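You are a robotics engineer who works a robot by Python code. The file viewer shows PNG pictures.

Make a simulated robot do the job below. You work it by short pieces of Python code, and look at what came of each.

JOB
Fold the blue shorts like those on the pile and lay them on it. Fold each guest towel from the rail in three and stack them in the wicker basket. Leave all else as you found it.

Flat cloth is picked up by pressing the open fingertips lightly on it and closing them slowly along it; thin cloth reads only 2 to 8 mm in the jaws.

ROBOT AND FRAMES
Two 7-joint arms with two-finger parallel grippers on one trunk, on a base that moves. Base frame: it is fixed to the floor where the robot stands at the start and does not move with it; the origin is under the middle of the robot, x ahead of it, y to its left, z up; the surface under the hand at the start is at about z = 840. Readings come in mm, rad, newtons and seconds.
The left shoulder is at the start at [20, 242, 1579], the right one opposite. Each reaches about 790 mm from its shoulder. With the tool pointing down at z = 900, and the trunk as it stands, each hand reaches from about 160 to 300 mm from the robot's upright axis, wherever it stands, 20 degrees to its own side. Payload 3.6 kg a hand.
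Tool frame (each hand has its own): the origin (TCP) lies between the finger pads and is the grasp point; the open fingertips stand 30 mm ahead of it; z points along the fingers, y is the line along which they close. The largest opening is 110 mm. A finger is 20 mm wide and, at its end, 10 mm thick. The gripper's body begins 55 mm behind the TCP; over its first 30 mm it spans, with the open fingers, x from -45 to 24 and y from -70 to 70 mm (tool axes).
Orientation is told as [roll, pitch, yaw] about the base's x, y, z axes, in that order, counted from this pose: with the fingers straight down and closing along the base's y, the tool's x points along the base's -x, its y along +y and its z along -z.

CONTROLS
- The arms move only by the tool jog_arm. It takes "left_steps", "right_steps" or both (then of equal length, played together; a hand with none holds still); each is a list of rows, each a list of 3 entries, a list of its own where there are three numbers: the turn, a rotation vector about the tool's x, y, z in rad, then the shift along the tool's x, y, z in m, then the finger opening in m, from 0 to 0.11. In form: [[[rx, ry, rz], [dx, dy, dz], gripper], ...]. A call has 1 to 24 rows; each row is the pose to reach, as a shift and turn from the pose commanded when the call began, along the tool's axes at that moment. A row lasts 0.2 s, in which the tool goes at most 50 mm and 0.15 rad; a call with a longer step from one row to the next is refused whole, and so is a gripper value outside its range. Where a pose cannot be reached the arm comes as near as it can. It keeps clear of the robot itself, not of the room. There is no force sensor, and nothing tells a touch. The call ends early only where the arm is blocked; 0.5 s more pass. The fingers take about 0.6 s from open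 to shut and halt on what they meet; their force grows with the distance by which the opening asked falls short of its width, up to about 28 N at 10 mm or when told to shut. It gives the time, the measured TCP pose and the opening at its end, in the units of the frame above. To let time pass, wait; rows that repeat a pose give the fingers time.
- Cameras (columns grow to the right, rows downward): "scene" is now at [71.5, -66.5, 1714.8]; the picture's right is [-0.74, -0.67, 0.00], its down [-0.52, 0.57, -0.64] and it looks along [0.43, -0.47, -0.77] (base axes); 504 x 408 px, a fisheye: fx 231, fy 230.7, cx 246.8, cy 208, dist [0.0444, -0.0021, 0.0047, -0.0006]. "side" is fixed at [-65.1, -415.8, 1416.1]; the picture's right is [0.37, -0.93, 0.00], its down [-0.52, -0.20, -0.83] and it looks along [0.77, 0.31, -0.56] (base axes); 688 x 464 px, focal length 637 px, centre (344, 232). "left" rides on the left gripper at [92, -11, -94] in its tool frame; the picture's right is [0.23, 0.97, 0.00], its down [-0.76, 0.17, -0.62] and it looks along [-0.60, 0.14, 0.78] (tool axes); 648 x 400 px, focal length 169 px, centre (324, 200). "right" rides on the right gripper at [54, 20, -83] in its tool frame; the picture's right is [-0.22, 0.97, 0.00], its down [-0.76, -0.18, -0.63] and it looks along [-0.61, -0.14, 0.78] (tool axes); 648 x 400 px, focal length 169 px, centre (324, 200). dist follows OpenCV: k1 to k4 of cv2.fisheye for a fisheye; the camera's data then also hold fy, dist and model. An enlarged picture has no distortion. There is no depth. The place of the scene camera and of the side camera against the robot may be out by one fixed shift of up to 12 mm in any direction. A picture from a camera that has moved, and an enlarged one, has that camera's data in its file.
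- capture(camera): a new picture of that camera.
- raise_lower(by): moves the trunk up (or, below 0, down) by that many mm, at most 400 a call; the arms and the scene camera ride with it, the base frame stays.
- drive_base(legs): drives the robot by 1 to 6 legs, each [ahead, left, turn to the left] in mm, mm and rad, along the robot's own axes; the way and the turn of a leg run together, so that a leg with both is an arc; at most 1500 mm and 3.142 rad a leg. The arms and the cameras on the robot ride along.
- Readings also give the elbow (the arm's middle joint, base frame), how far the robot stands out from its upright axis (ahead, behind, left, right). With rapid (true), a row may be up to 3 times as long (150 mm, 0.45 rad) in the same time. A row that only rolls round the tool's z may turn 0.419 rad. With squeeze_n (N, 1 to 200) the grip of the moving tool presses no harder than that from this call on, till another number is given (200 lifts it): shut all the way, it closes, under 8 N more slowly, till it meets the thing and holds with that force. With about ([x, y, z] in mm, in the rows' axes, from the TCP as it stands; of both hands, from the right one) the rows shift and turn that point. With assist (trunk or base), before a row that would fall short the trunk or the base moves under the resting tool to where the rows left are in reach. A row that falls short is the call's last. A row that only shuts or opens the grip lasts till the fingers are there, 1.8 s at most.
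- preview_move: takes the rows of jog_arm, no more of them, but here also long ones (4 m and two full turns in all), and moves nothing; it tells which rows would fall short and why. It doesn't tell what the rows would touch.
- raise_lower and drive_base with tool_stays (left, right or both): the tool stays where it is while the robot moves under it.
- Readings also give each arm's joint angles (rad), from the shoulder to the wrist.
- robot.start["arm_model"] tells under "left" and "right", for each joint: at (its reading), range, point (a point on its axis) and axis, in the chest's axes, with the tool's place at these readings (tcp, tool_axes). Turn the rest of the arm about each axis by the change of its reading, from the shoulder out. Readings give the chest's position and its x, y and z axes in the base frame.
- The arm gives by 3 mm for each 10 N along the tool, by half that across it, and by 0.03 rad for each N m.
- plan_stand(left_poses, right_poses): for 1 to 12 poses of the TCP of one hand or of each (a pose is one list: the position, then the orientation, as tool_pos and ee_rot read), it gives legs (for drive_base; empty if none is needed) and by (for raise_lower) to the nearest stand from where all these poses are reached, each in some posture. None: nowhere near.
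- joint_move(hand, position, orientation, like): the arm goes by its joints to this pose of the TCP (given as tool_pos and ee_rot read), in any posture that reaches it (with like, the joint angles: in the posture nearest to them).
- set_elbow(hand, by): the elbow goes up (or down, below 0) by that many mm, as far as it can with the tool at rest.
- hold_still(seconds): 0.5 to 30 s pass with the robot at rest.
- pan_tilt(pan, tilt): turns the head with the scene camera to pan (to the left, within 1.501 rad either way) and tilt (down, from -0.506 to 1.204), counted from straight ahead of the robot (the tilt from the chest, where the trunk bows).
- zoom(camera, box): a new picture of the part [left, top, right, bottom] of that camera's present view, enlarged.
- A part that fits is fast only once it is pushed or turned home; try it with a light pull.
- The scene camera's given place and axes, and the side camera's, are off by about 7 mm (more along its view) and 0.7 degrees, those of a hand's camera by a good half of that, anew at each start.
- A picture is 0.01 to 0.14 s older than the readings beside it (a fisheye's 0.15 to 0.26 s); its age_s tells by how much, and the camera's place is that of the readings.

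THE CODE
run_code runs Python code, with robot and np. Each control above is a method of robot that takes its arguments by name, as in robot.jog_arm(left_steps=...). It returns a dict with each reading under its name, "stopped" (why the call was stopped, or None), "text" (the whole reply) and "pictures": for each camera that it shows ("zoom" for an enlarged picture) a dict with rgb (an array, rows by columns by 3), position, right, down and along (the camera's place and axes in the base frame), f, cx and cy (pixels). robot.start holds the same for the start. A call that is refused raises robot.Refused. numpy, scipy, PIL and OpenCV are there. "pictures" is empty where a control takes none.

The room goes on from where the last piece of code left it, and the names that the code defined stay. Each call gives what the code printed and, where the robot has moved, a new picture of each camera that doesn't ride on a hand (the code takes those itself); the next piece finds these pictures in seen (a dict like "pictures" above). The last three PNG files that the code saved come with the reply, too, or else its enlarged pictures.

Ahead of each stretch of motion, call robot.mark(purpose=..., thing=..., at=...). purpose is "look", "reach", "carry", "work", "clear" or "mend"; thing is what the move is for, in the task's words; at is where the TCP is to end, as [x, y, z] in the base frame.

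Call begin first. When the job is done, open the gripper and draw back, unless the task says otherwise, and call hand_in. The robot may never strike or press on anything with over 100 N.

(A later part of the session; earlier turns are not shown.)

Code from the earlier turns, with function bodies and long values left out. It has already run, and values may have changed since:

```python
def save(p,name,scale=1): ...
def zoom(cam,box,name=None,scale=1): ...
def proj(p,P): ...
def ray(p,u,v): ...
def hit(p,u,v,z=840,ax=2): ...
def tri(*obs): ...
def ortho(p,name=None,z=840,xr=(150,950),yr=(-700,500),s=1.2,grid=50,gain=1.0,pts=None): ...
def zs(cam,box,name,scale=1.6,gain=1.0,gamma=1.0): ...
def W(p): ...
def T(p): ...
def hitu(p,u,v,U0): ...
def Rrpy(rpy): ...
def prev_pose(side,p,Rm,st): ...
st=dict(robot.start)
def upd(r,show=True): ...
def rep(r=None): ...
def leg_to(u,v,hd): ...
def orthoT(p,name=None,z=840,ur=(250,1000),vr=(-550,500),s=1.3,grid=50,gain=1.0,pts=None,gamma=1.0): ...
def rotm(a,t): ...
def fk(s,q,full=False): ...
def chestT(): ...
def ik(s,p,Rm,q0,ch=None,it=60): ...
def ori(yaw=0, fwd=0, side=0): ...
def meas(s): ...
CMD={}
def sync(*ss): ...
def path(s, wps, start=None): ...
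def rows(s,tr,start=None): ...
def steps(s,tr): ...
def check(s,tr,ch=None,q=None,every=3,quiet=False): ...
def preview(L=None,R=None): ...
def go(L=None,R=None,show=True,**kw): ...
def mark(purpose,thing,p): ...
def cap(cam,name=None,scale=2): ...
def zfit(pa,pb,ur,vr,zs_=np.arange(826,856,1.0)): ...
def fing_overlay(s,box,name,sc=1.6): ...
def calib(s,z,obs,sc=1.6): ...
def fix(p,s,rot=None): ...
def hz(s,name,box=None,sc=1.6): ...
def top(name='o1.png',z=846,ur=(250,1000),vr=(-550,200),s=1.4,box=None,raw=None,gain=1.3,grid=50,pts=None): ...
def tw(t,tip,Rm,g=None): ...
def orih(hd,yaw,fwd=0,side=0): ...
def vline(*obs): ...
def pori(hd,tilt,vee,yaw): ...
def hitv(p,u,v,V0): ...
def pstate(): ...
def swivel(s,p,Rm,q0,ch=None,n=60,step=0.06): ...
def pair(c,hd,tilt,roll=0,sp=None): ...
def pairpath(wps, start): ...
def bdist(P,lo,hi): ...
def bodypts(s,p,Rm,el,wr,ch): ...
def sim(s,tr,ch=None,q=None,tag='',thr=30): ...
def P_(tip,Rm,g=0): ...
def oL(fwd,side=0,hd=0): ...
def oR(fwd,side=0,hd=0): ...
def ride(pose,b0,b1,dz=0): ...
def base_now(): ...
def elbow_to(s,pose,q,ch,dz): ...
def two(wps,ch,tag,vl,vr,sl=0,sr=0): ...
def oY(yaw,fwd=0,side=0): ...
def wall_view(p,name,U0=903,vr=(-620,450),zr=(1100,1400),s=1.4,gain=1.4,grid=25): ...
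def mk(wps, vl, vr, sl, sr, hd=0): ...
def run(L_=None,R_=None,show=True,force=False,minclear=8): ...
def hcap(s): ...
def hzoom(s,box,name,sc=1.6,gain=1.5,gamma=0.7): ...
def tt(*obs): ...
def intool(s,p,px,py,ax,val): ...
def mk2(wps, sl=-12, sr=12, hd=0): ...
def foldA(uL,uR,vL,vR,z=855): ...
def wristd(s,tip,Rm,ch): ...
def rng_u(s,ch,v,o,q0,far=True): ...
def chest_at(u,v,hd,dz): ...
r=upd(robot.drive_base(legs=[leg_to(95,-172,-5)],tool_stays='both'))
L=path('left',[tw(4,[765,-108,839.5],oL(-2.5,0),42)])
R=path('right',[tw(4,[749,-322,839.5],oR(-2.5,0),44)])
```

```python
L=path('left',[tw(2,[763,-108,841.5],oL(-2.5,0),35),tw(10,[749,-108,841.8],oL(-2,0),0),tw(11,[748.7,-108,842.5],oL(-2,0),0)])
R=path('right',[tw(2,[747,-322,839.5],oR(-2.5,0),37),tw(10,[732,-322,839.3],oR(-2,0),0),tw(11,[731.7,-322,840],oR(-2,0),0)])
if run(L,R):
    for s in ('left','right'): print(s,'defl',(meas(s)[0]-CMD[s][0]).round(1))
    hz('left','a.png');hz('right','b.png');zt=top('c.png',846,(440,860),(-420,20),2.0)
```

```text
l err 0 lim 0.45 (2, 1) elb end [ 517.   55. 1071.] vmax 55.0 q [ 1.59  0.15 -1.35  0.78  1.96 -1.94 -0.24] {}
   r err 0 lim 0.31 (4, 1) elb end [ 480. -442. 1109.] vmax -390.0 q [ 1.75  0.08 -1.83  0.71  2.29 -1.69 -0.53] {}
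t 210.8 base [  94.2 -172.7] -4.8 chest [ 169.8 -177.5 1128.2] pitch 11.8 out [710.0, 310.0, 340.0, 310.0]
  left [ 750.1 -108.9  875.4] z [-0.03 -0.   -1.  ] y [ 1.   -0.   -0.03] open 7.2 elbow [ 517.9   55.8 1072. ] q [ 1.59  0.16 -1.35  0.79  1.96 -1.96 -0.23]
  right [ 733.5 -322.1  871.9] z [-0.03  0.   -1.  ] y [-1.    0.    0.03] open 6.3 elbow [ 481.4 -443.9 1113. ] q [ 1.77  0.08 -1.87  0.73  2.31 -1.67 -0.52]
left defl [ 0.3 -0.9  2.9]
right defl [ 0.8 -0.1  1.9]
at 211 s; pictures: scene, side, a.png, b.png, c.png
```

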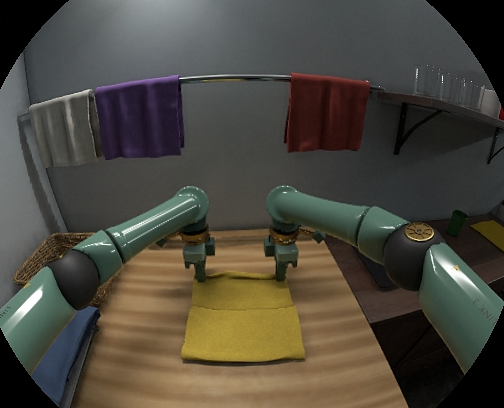

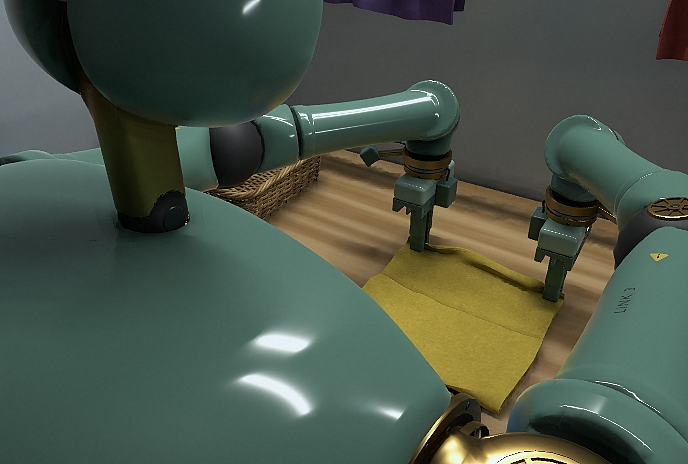

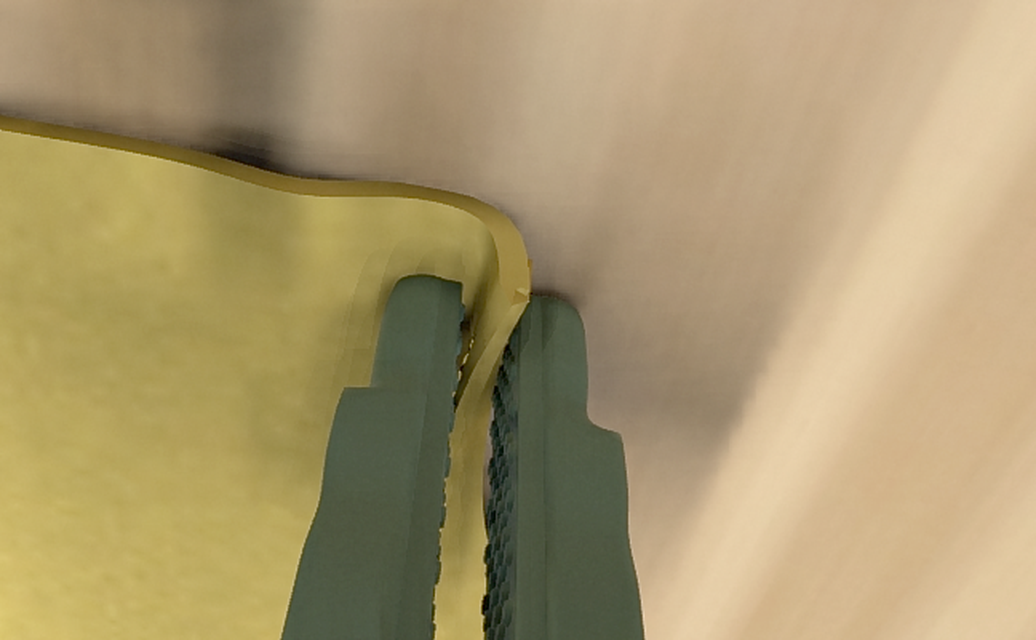

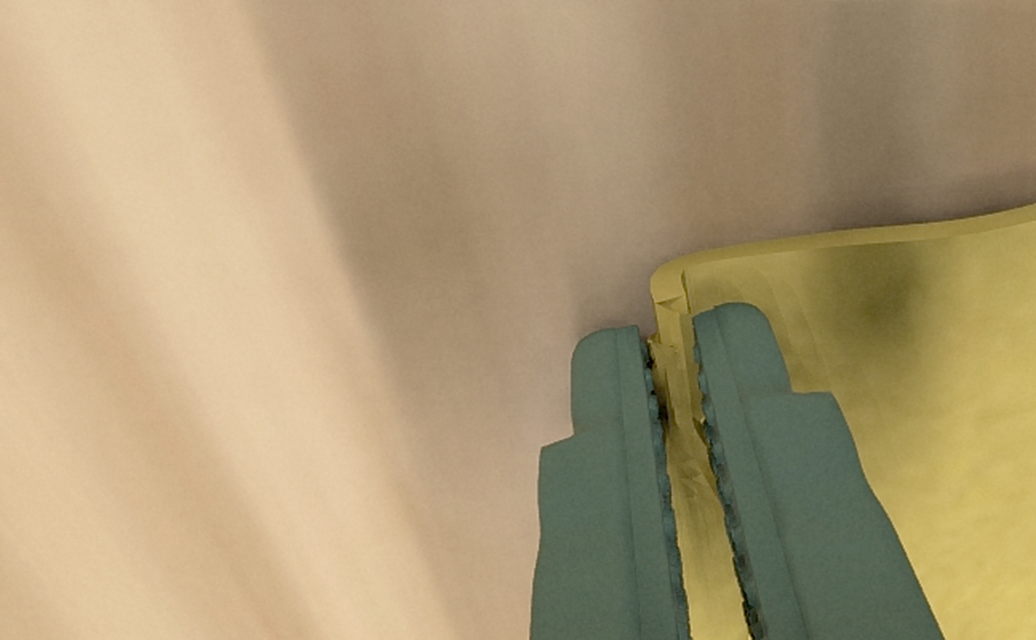

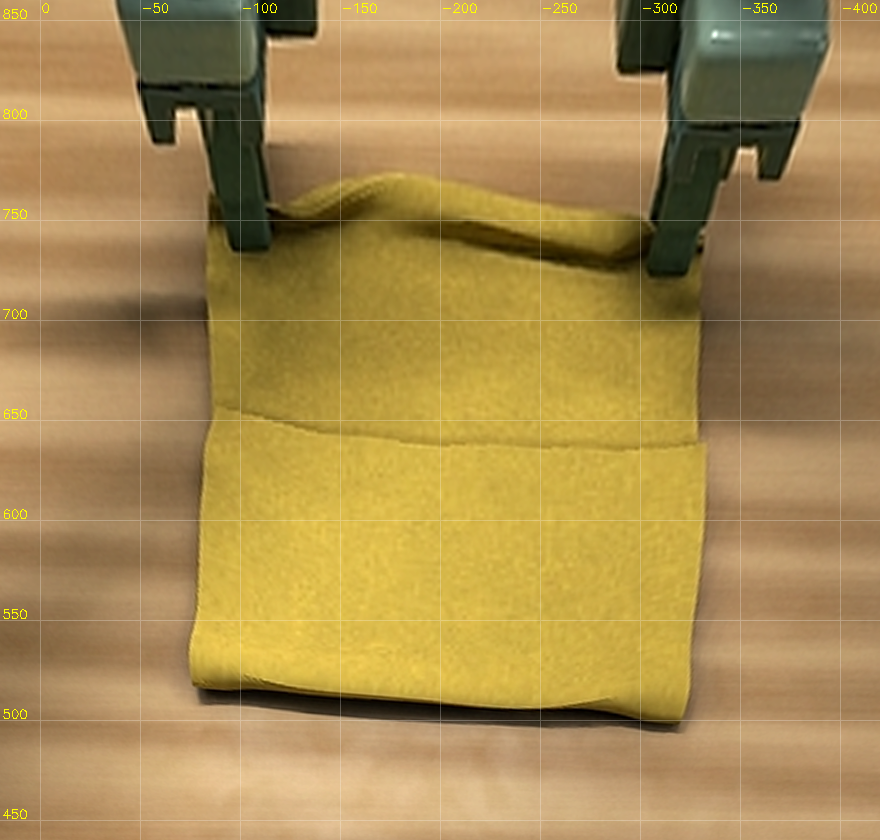

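```python
def foldB(fL,fR,vL,vR,rad=101,end=(93,93),z=860):
    out=[]
    for s,o,f,v,e in (('left',oL,fL,vL,end[0]),('right',oR,fR,vR,end[1])):
        t0=CMD[s][0]+30*CMD[s][1][:,2]
        out.append(path(s,[tw(4,[f+0.70*rad,t0[1],843+0.62*rad],o(-3,0),0),tw(8,[f,(t0[1]+v)/2,843+0.92*rad],o(4,0),0),tw(12,[f-0.66*rad,v,843+0.60*rad],o(14,0),0),tw(15,[f-e,v,z],o(22,0),0)]))
    return out
L,R=foldB(648,632,-103,-317)
mark('work','yellow guest towel',L[-1][0])
if run(L,R):
    hz('left','a.png');hz('right','b.png');zt=top('c.png',848,(440,760),(-420,20),2.4)
```

```text
l err 0 lim 0.28 (4, 15) elb end [ 490.  186. 1062.] vmax 186.0 q [ 1.55  0.58 -1.56  2.23  1.65 -2.04  0.82] {}
   r err 0 lim 0.26 (4, 15) elb end [ 431. -584. 1174.] vmax -448.0 q [ 2.    0.55 -2.03  2.25  1.51 -1.44  0.58] {}
t 214.4 base [  94.2 -172.7] -4.8 chest [ 170.  -177.6 1129.2] pitch 11.8 out [480.0, 310.0, 450.0, 450.0]
  left [ 544.4 -103.5  887.9] z [ 0.37 -0.   -0.93] y [ 0.93 -0.    0.37] open 5.5 elbow [ 492.2  186.2 1072. ] q [ 1.58  0.58 -1.6   2.23  1.65 -1.99  0.81]
  right [ 528.1 -317.   887.4] z [ 0.37  0.   -0.93] y [-0.93  0.   -0.37] open 5.8 elbow [ 431.2 -582.1 1177.9] q [ 2.01  0.55 -2.05  2.25  1.5  -1.43  0.59]
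at 214 s; pictures: scene, side, a.png, b.png, c.png
```

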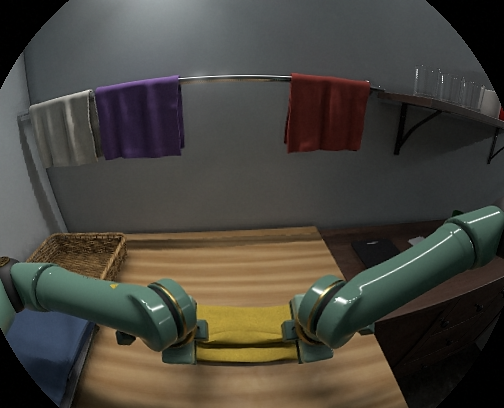

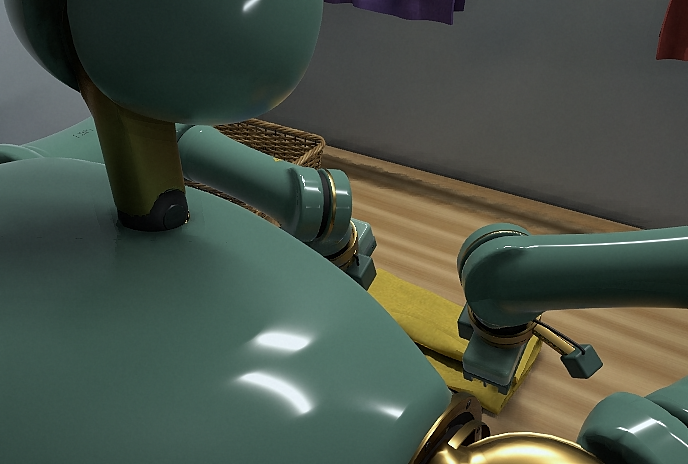

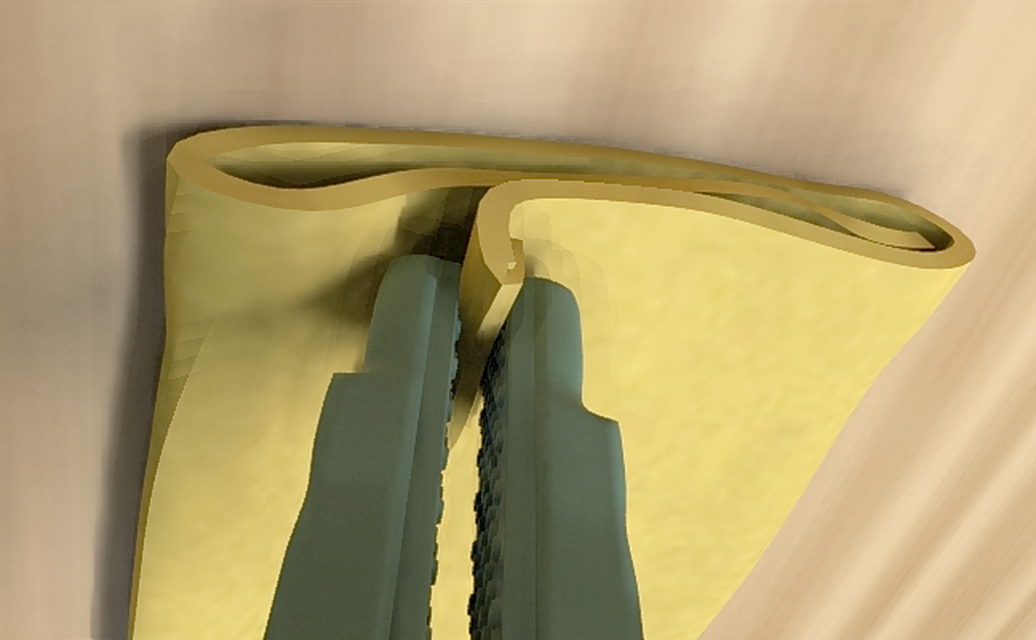

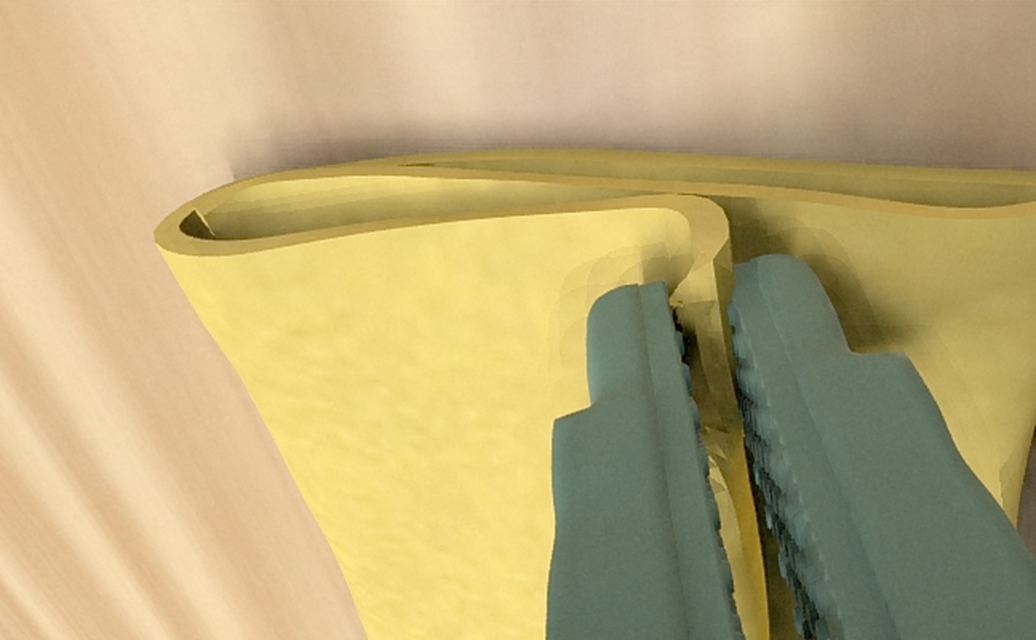

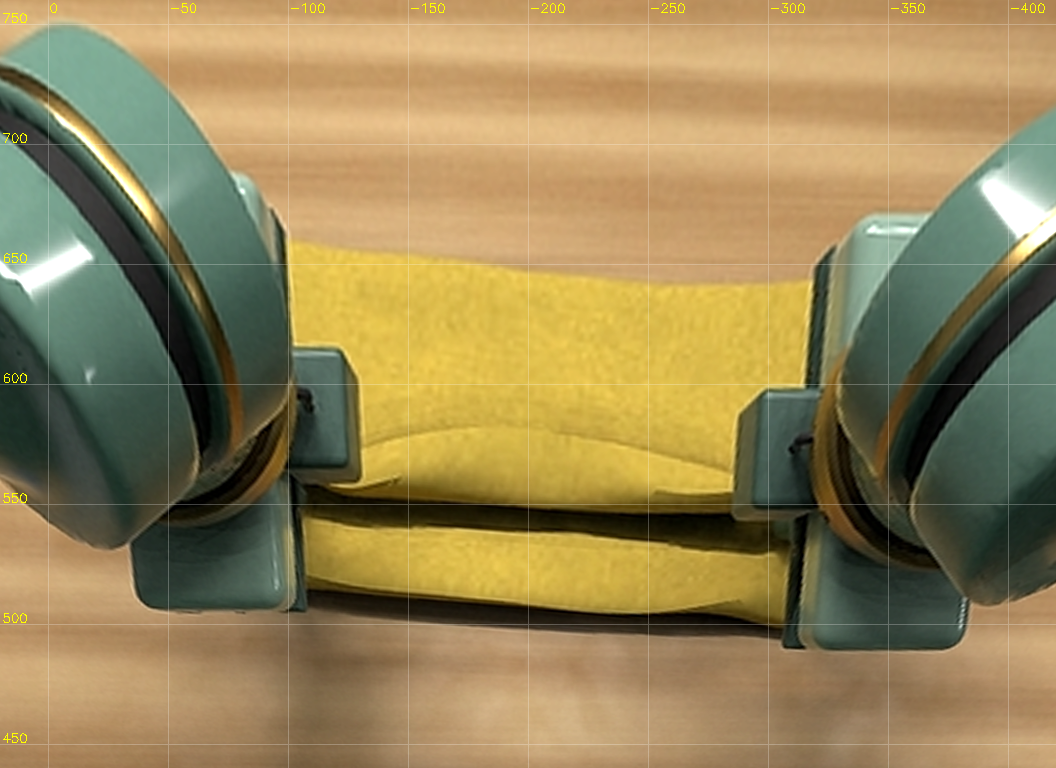

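```python
L=path('left',[tw(2,[549,-103,859],oL(16,0),20),tw(6,[515,-102,859],oL(6,0),24),tw(10,[488,-101,864],oL(0,0),24)])
R=path('right',[tw(2,[533,-317,857],oR(16,0),20),tw(6,[499,-316,857],oR(6,0),24),tw(10,[472,-315,862],oR(0,0),24)])
mark('work','yellow guest towel',L[-1][0])
if run(L,R):
    hz('left','a.png');hz('right','b.png');zt=top('c.png',848,(440,760),(-420,20),2.4)
```

```text
l err 0 lim 0.3 (4, 1) elb end [ 493.  188. 1084.] vmax 188.0 q [ 1.63  0.59 -1.56  2.2   2.05 -1.93  0.74] {}
   r err 0 lim 0.29 (4, 1) elb end [ 430. -580. 1192.] vmax -580.0 q [ 2.06  0.54 -2.03  2.21  1.99 -1.39  0.35] {}
t 216.8 base [  94.2 -172.7] -4.8 chest [ 170.5 -177.7 1127.8] pitch 11.9 out [440.0, 310.0, 450.0, 450.0]
  left [ 487.9 -101.5  894. ] z [ 0.  0. -1.] y [ 1. -0.  0.] open 23.8 elbow [ 493.9  187.5 1082.8] q [ 1.63  0.59 -1.56  2.2   2.06 -1.94  0.75]
  right [ 472.8 -315.2  891.2] z [ 0.   -0.01 -1.  ] y [-1.  0. -0.] open 23.8 elbow [ 431.1 -580.  1189. ] q [ 2.06  0.54 -2.02  2.21  1.99 -1.41  0.36]
at 217 s; pictures: scene, side, a.png, b.png, c.png
```

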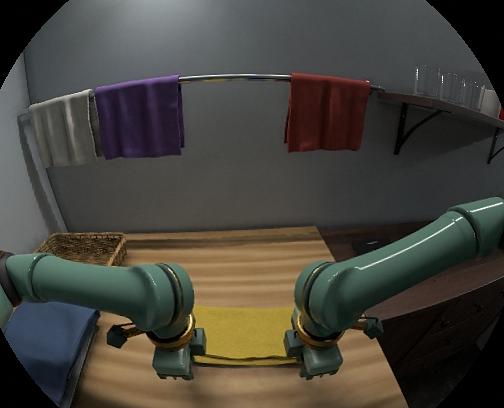

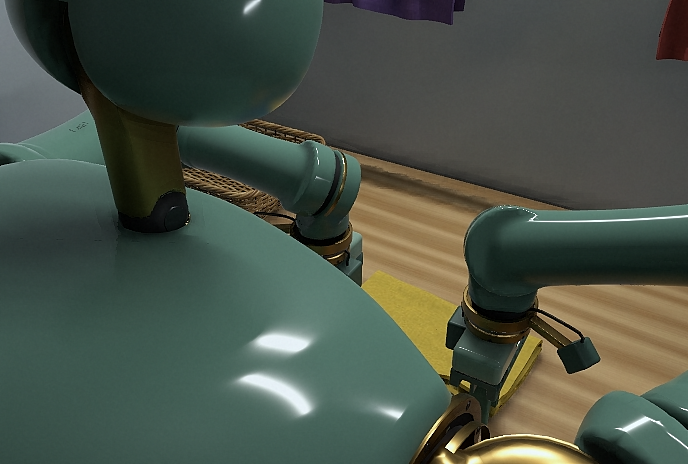

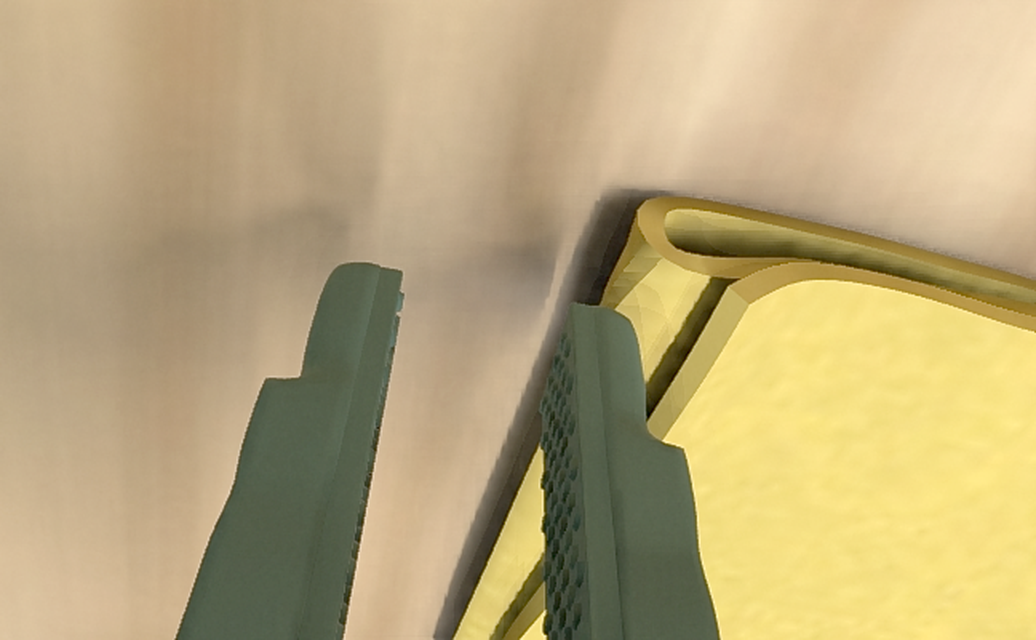

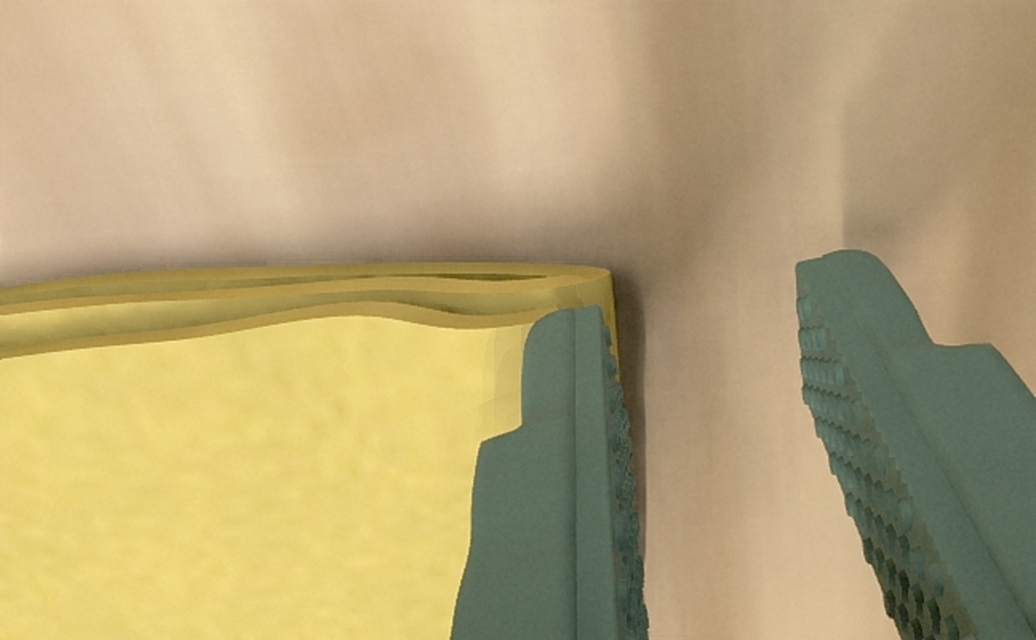

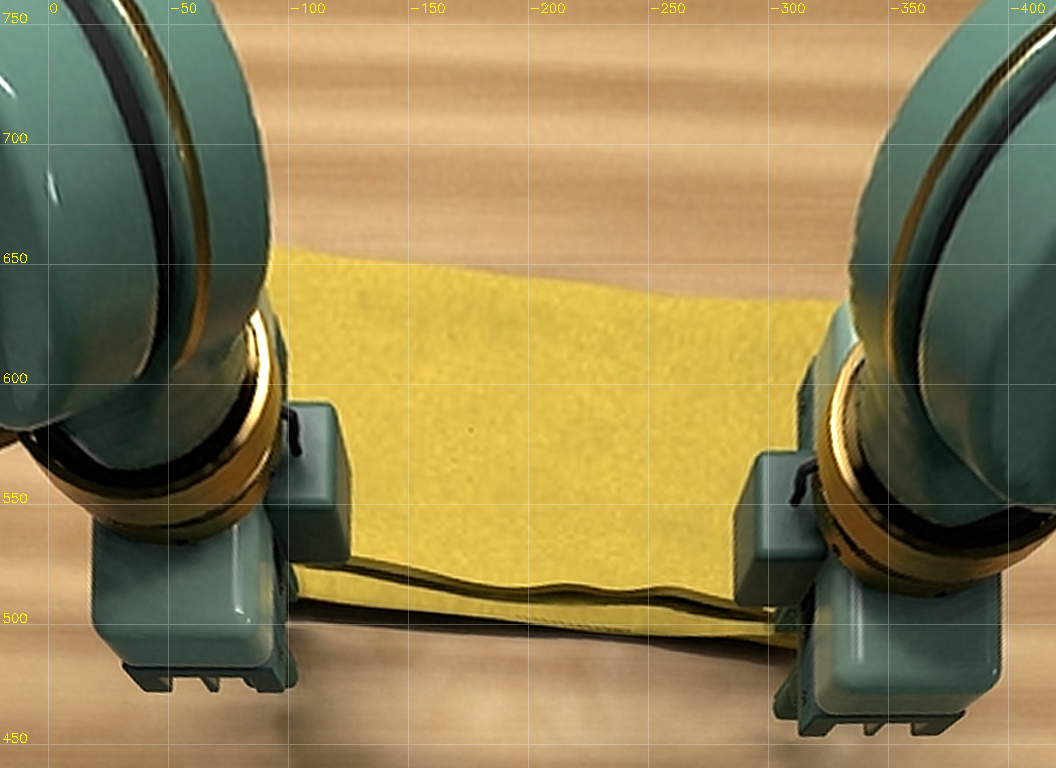

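```python
L=path('left',[tw(4,[495,-125,905],ori(-72,0,0),28),tw(10,[540,-240,915],ori(-34,0,4),40),tw(17,[565,-314,880],ori(-4.5,0,11),48)])
R=path('right',[tw(4,[485,-335,915],oR(5,2),24),tw(11,[570,-450,1000],oR(35,8),30),tw(17,[630,-480,1060],oR(60,12),36)])
ql=sim('left',L);qr=sim('right',R);print(steps('left',L),steps('right',R))
t2=path('left',[tw(3,[565,-312,845],ori(-4.5,0,11),0)],list(L[-1]));q2=sim('left',t2,None,ql,'pinch')
t3=path('left',[tw(5,[570,-280,940],ori(-4,0,14),0),tw(11,[610,-170,1085],ori(-3,4,25),0),tw(17,[700,20,1160],ori(0,8,38),0),tw(23,[753,230,1160],ori(0,8,45),0),tw(29,[753,385,1085],ori(0,6,45),0)],list(t2[-1]));q3=sim('left',t3,None,q2,'carry');print(steps('left',t3)if 0 else '')
t4=path('left',[tw(4,[753,350,1025],ori(0,4,38),0),tw(9,[753,275,935],ori(0,2,22),0),tw(14,[753,210,868],ori(0,0,8),0)],list(t3[-1]));q4=sim('left',t4,None,q3,'lay')
check('left',t3,None,q2);check('left',t4,None,q3)
```

```text
l err 0 lim 0.1 (2, 17) elb end [ 488.  -81. 1143.] vmax 186.0 q [ 1.87 -0.3  -1.81  1.05  2.37 -1.91  1.94] {}
   r err 0 lim 0.16 (4, 9) elb end [ 234. -725. 1154.] vmax -585.0 q [ 2.19  1.35 -1.85  2.31  1.18 -0.94 -0.27] {}
(np.float64(25.3), np.float64(0.122)) (np.float64(26.9), np.float64(0.091))
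  pinch l err 0 lim 0.1 (2, 3) elb end [ 488.  -82. 1124.] vmax -81.0 q [ 1.81 -0.3  -1.86  1.04  2.3  -1.84  1.91] {}
  carry l err 55 lim 0.02 (5, 10) elb end [ 450.  246. 1206.] vmax 246.0 q [ 2.18  0.79 -1.97  0.91  1.75 -2.06  0.81] {}

  lay l err 0 lim 0.6 (3, 1) elb end [ 472.  234. 1129.] vmax 248.0 q [ 1.83  0.75 -1.83  0.98  2.13 -1.74  0.85] {'br': (12, 'body', 14)}
   l 3 [ 567. -304.  924.] err 0.0 0.0 elb [ 493.  -69. 1156.] q [ 1.91 -0.26 -1.82  1.11  2.41 -1.95  1.97]
   l 6 [ 573. -276.  992.] err 0.0 0.0 elb [ 494.  -48. 1196.] q [ 2.04 -0.19 -1.75  1.17  2.59 -2.14  2.07]
   l 9 [ 591. -226. 1070.] err 0.0 0.0 elb [ 486.  -21. 1247.] q [ 2.21 -0.1  -1.77  1.19  2.82 -2.38  2.14]
   l 10 [ 599. -205. 1093.] err 7.2 0.04 elb [ 479.  -11. 1267.] q [ 2.28 -0.07 -1.82  1.19  2.84 -2.41  2.11]
   l 11 [ 608. -183. 1112.] err 15.0 0.08 elb [ 470.   -2. 1286.] q [ 2.36 -0.05 -1.9   1.2   2.84 -2.41  2.05]
   l 12 [ 619. -158. 1128.] err 19.3 0.11 elb [ 463.    8. 1301.] q [ 2.42 -0.02 -1.97  1.2   2.84 -2.41  1.99]
   l 13 [ 634. -130. 1145.] err 20.3 0.11 elb [ 456.   18. 1312.] q [ 2.47  0.01 -2.04  1.19  2.84 -2.41  1.92]
   l 14 [ 651.  -98. 1160.] err 17.4 0.1 elb [ 452.   29. 1319.] q [ 2.5   0.04 -2.11  1.17  2.84 -2.43  1.85]
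   l 15 [ 668.  -65. 1172.] err 10.7 0.06 elb [ 452.   41. 1322.] q [ 2.51  0.08 -2.16  1.14  2.84 -2.44  1.79]
   l 18 [ 708.   35. 1183.] err 0.0 0.0 elb [ 460.   92. 1311.] q [ 2.48  0.24 -2.19  1.11  2.7  -2.47  1.64]
   l 21 [ 741.  143. 1182.] err 0.0 0.0 elb [ 467.  144. 1283.] q [ 2.4   0.42 -2.14  1.04  2.4  -2.45  1.41]
   l 24 [ 750.  240. 1176.] err 0.0 0.0 elb [ 461.  193. 1258.] q [ 2.34  0.59 -2.06  0.99  2.12 -2.36  1.17]
   l 27 [ 751.  329. 1132.] err 0.0 0.0 elb [ 452.  235. 1222.] q [ 2.23  0.75 -1.98  0.95  1.85 -2.17  0.92]
   l 29 [ 751.  364. 1106.] err 0.0 0.0 elb [ 450.  246. 1206.] q [ 2.18  0.79 -1.97  0.91  1.75 -2.06  0.81]
   l 3 [ 751.  342. 1065.] err 0.0 0.0 elb [ 452.  248. 1194.] q [ 2.12  0.8  -1.96  0.96  1.82 -2.04  0.87]
   l 6 [ 752.  306. 1014.] err 0.0 0.0 elb [ 456.  248. 1178.] q [ 2.05  0.8  -1.94  1.    1.92 -1.99  0.91]
   l 9 [752. 264. 963.] err 0.0 0.0 elb [ 462.  245. 1159.] q [ 1.97  0.79 -1.9   1.02  2.01 -1.89  0.91]
   l 12 [753. 223. 917.] err 0.0 0.0 elb [ 469.  238. 1139.] q [ 1.87  0.77 -1.85  1.    2.09 -1.79  0.87]
   l 14 [753. 206. 898.] err 0.1 0.0 elb [ 472.  234. 1129.] q [ 1.83  0.75 -1.83  0.98  2.13 -1.74  0.85]
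at 217 s; pictures: none, as the robot has not moved
```

```python
t3=path('left',[tw(5,[570,-280,940],ori(-4,0,9),0),tw(11,[605,-170,1075],ori(-3,6,6),0),tw(17,[690,20,1155],ori(0,9,20),0),tw(23,[753,230,1158],ori(0,8,40),0),tw(29,[753,385,1085],ori(0,6,45),0)],list(t2[-1]));q3=sim('left',t3,None,q2,'carry')
R=path('right',[tw(4,[490,-330,915],oR(5,2),24),tw(11,[600,-425,1000],oR(35,8),30),tw(17,[680,-450,1060],oR(60,12),36)]);sim('right',R)
preview(L,R)
def mindist(L,R,ch=None,ql=None,qr=None):
    ch=ch or chestT();q={'left':np.array(st['left_joint angles']) if ql is None else ql,'right':np.array(st['right_joint angles']) if qr is None else qr};best=(1e9,)
    for i in range(max(len(L),len(R))):
        B={}
        for s,tr in (('left',L),('right',R)):
            p,Rm,g=tr[min(i,len(tr)-1)];q[s],e,er,el,wr=ik(s,p,Rm,q[s],ch);B[s]=bodypts(s,p,Rm,el,wr,ch)
        D=np.linalg.norm(B['left'][0][:,None]-B['right'][0][None],axis=2)-B['left'][1][:,None]-B['right'][1][None]
        a,b=np.unravel_index(D.argmin(),D.shape)
        if D[a,b]<best[0]: best=(round(D[a,b]),i+1,B['left'][2][a],B['right'][2][b])
    return best
print(mindist(L,R),mindist(L+t2+t3,R))
```

```text
carry l err 0 lim 0.11 (2, 1) elb end [ 454.  250. 1179.] vmax 250.0 q [ 2.02  0.82 -1.61  0.91  1.59 -2.21  0.83] {}
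   r err 0 lim 0.24 (4, 8) elb end [ 293. -704. 1168.] vmax -584.0 q [ 2.12  1.15 -1.81  2.16  1.12 -0.94 -0.17] {}
left 17 max step (np.float64(25.3), np.float64(0.122))
right 17 max step (np.float64(26.5), np.float64(0.091))
every row is in reach
(-8, 17, 'fore', 'box') (-8, 17, 'fore', 'box')
at 217 s; pictures: scene, side
```

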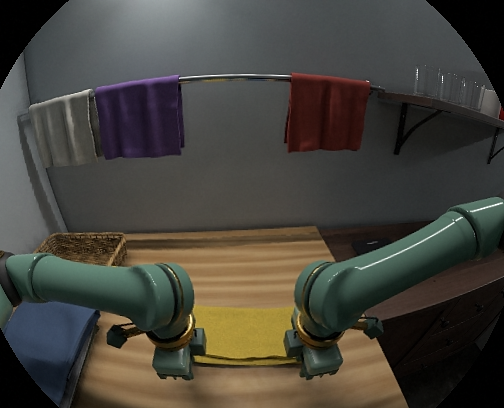

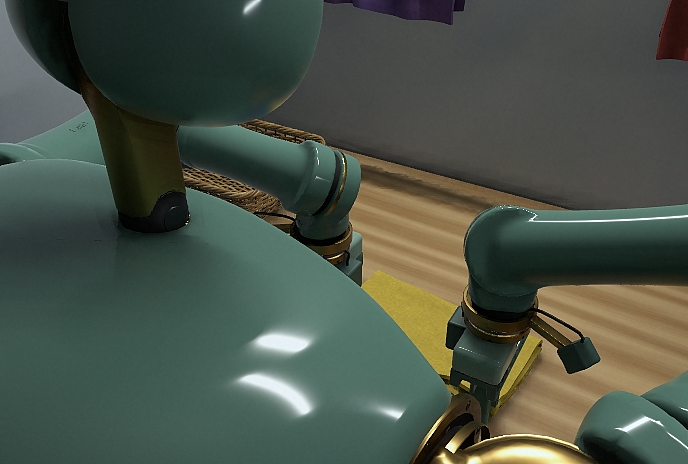

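```python
R=path('right',[tw(4,[490,-338,915],oR(5,2),24),tw(11,[600,-470,1000],oR(35,6),30),tw(17,[690,-545,1060],oR(60,8),36)])
md=mindist(L,R);print(md,mindist(L+t2+t3,R))
if md[0]>30:
    mark('reach','yellow guest towel',L[-1][0])
    if run(L,R):
        hl=hcap('left');orthoT(hl,'a.png',848,(460,700),(-400,-60),3.0,25,1.1);hz('left','b.png');zt=top('c.png',848,(440,760),(-420,20),2.4)
```

```text
(64, 1, 'box', 'box') (64, 1, 'box', 'box')
   l err 0 lim 0.1 (2, 17) elb end [ 488.  -81. 1143.] vmax 186.0 q [ 1.87 -0.3  -1.81  1.05  2.37 -1.91  1.94] {}
   r err 0 lim 0.23 (4, 7) elb end [ 251. -721. 1156.] vmax -585.0 q [ 2.14  1.3  -1.84  2.02  1.26 -0.82 -0.52] {}
t 220.9 base [  94.2 -172.7] -4.8 chest [ 170.6 -178.  1127.3] pitch 11.9 out [640.0, 310.0, 310.0, 600.0]
  left [ 565.4 -319.9  909.8] z [-0.    0.19 -0.98] y [0.08 0.98 0.19] open 48.4 elbow [ 486.   -82.3 1153.1] q [ 1.91 -0.3  -1.87  1.05  2.41 -1.86  1.9 ]
  right [ 664.6 -549.4 1074.3] z [ 0.86  0.14 -0.5 ] y [-0.5   0.   -0.86] open 35.9 elbow [ 251.8 -721.4 1153. ] q [ 2.11  1.3  -1.8   2.02  1.27 -0.84 -0.52]
at 221 s; pictures: scene, side, a.png, b.png, c.png
```

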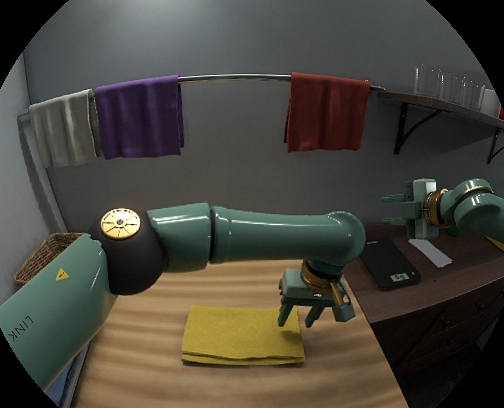

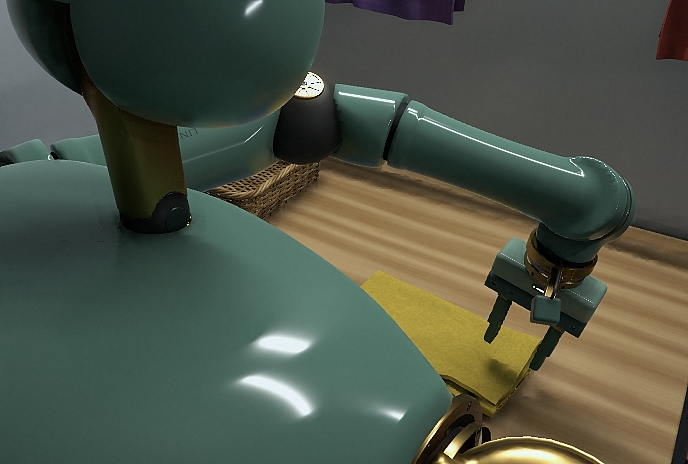

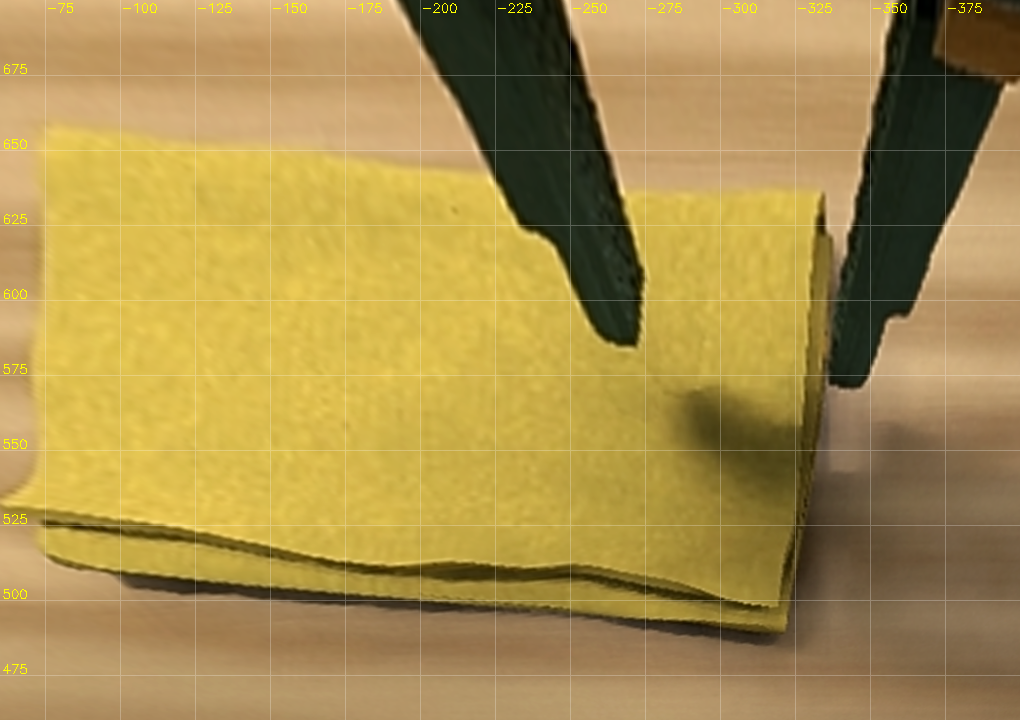

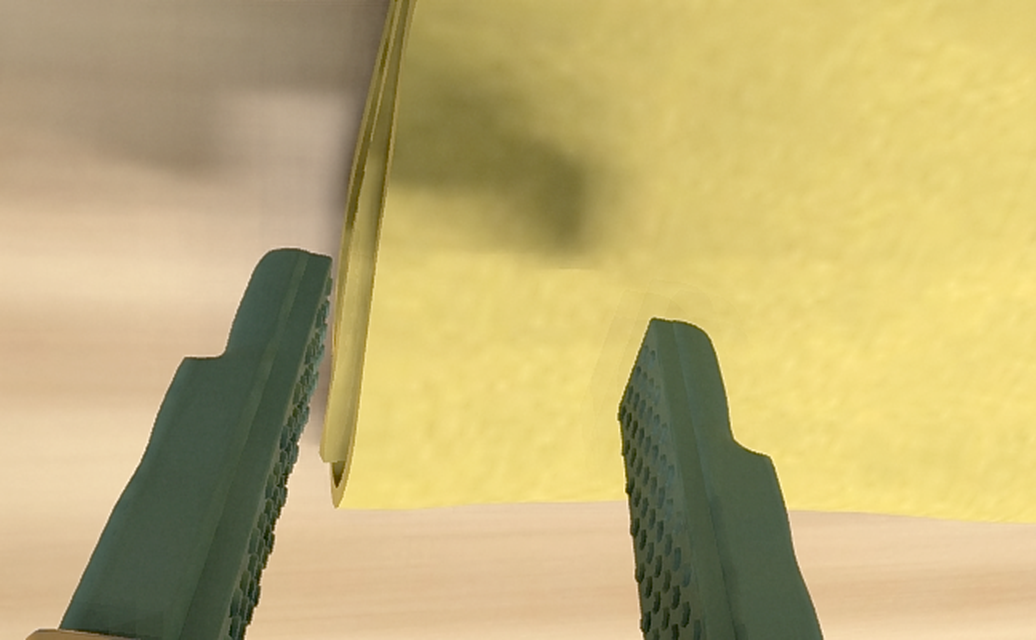

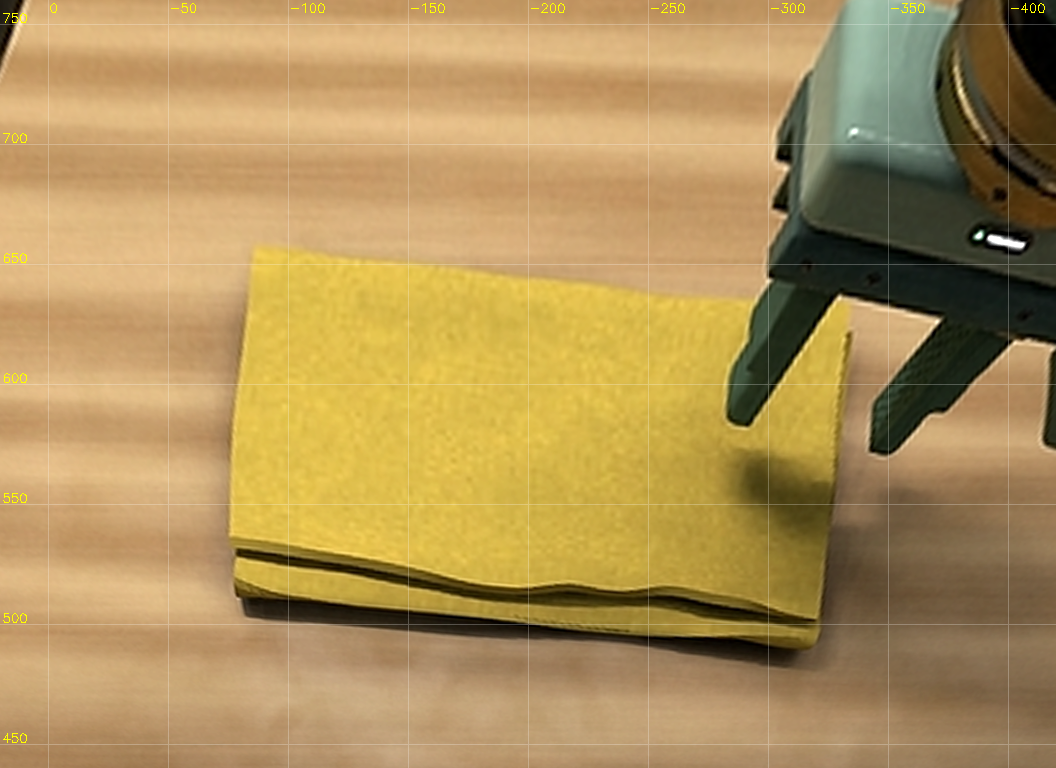

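```python
L=path('left',[tw(4,[562,-313,845.5],ori(-4.5,0,10),48)])
if run(L):
    print('defl',(meas('left')[0]-CMD['left'][0]).round(1))
    hz('left','a.png');zs('side',[450,300,610,430],'b.png',1.4,1.5,0.8)
```

```text
l err 0 lim 0.09 (2, 1) elb end [ 488.  -81. 1137.] vmax -81.0 q [ 1.86 -0.3  -1.92  1.07  2.34 -1.75  1.87] {}
t 221.9 base [  94.2 -172.7] -4.8 chest [ 169.8 -177.6 1127.5] pitch 11.9 out [640.0, 310.0, 310.0, 600.0]
  left [ 562.6 -318.9  877.4] z [-0.    0.18 -0.98] y [0.08 0.98 0.18] open 48.3 elbow [ 488.1  -81.1 1134. ] q [ 1.84 -0.3  -1.89  1.06  2.33 -1.79  1.89]
  right [ 664.  -549.2 1074.7] z [ 0.86  0.14 -0.5 ] y [-0.5   0.   -0.86] open 35.9 elbow [ 251.8 -720.3 1153. ] q [ 2.11  1.3  -1.8   2.02  1.27 -0.84 -0.52]
defl [ 0.6 -0.6  2.4]
at 222 s; pictures: scene, side, a.png, b.png
```

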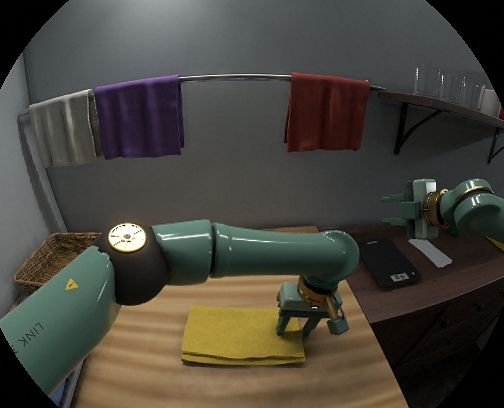

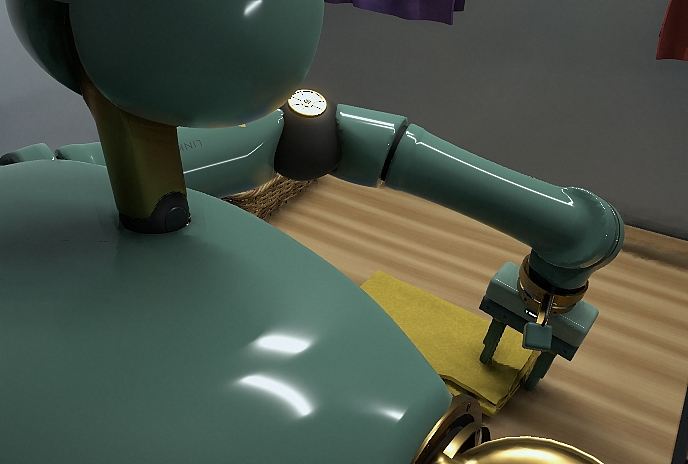

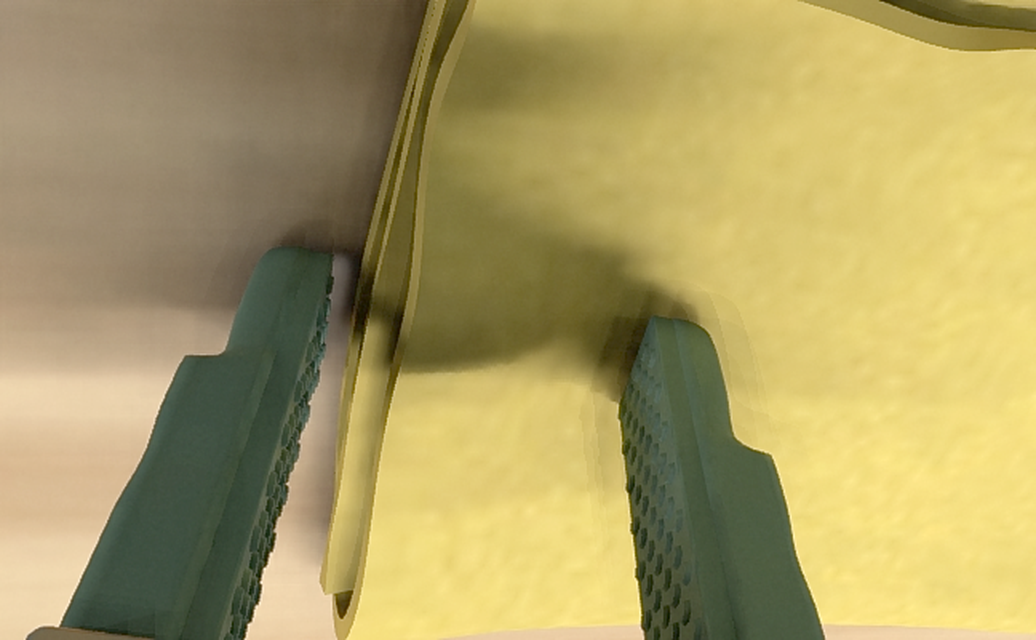

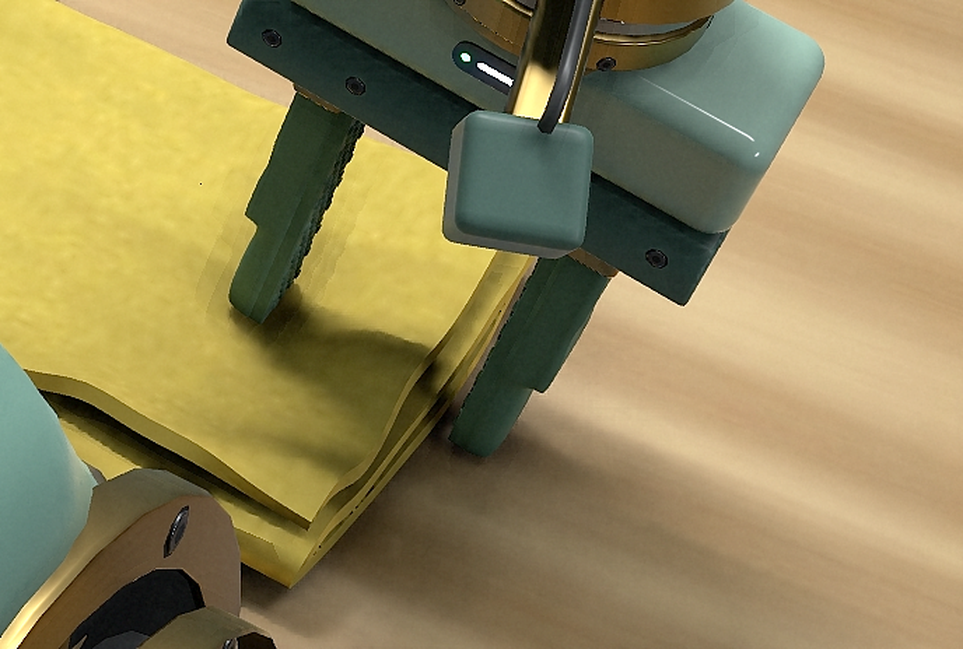

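```python
L=path('left',[tw(2,[562.4,-307,845],ori(-4.5,0,10),34),tw(5,[563,-299,846.5],ori(-4.5,0,10),12),tw(7,[563.2,-297,848],ori(-4.5,0,10),0)])
if run(L):
    print('defl',(meas('left')[0]-CMD['left'][0]).round(1))
    hz('left','a.png');zs('side',[430,290,610,430],'b.png',1.4,1.5,0.8);zt=top('c.png',848,(440,760),(-420,20),2.4)
```

```text
l err 0 lim 0.11 (2, 1) elb end [ 495.  -65. 1142.] vmax -65.0 q [ 1.87 -0.25 -1.92  1.15  2.33 -1.74  1.89] {}
t 223.8 base [  94.2 -172.7] -4.8 chest [ 169.8 -177.9 1127.3] pitch 11.9 out [640.0, 310.0, 310.0, 600.0]
  left [ 562.7 -303.4  880. ] z [-0.    0.18 -0.98] y [0.08 0.98 0.18] open 11.2 elbow [ 496.5  -64.6 1139. ] q [ 1.86 -0.24 -1.89  1.15  2.32 -1.77  1.9 ]
  right [ 664.3 -549.8 1074.7] z [ 0.86  0.14 -0.5 ] y [-0.5   0.   -0.86] open 35.9 elbow [ 251.8 -720.3 1153. ] q [ 2.11  1.3  -1.8   2.02  1.27 -0.84 -0.52]
defl [-0.5 -1.2  2.5]
at 224 s; pictures: scene, side, a.png, b.png, c.png
```

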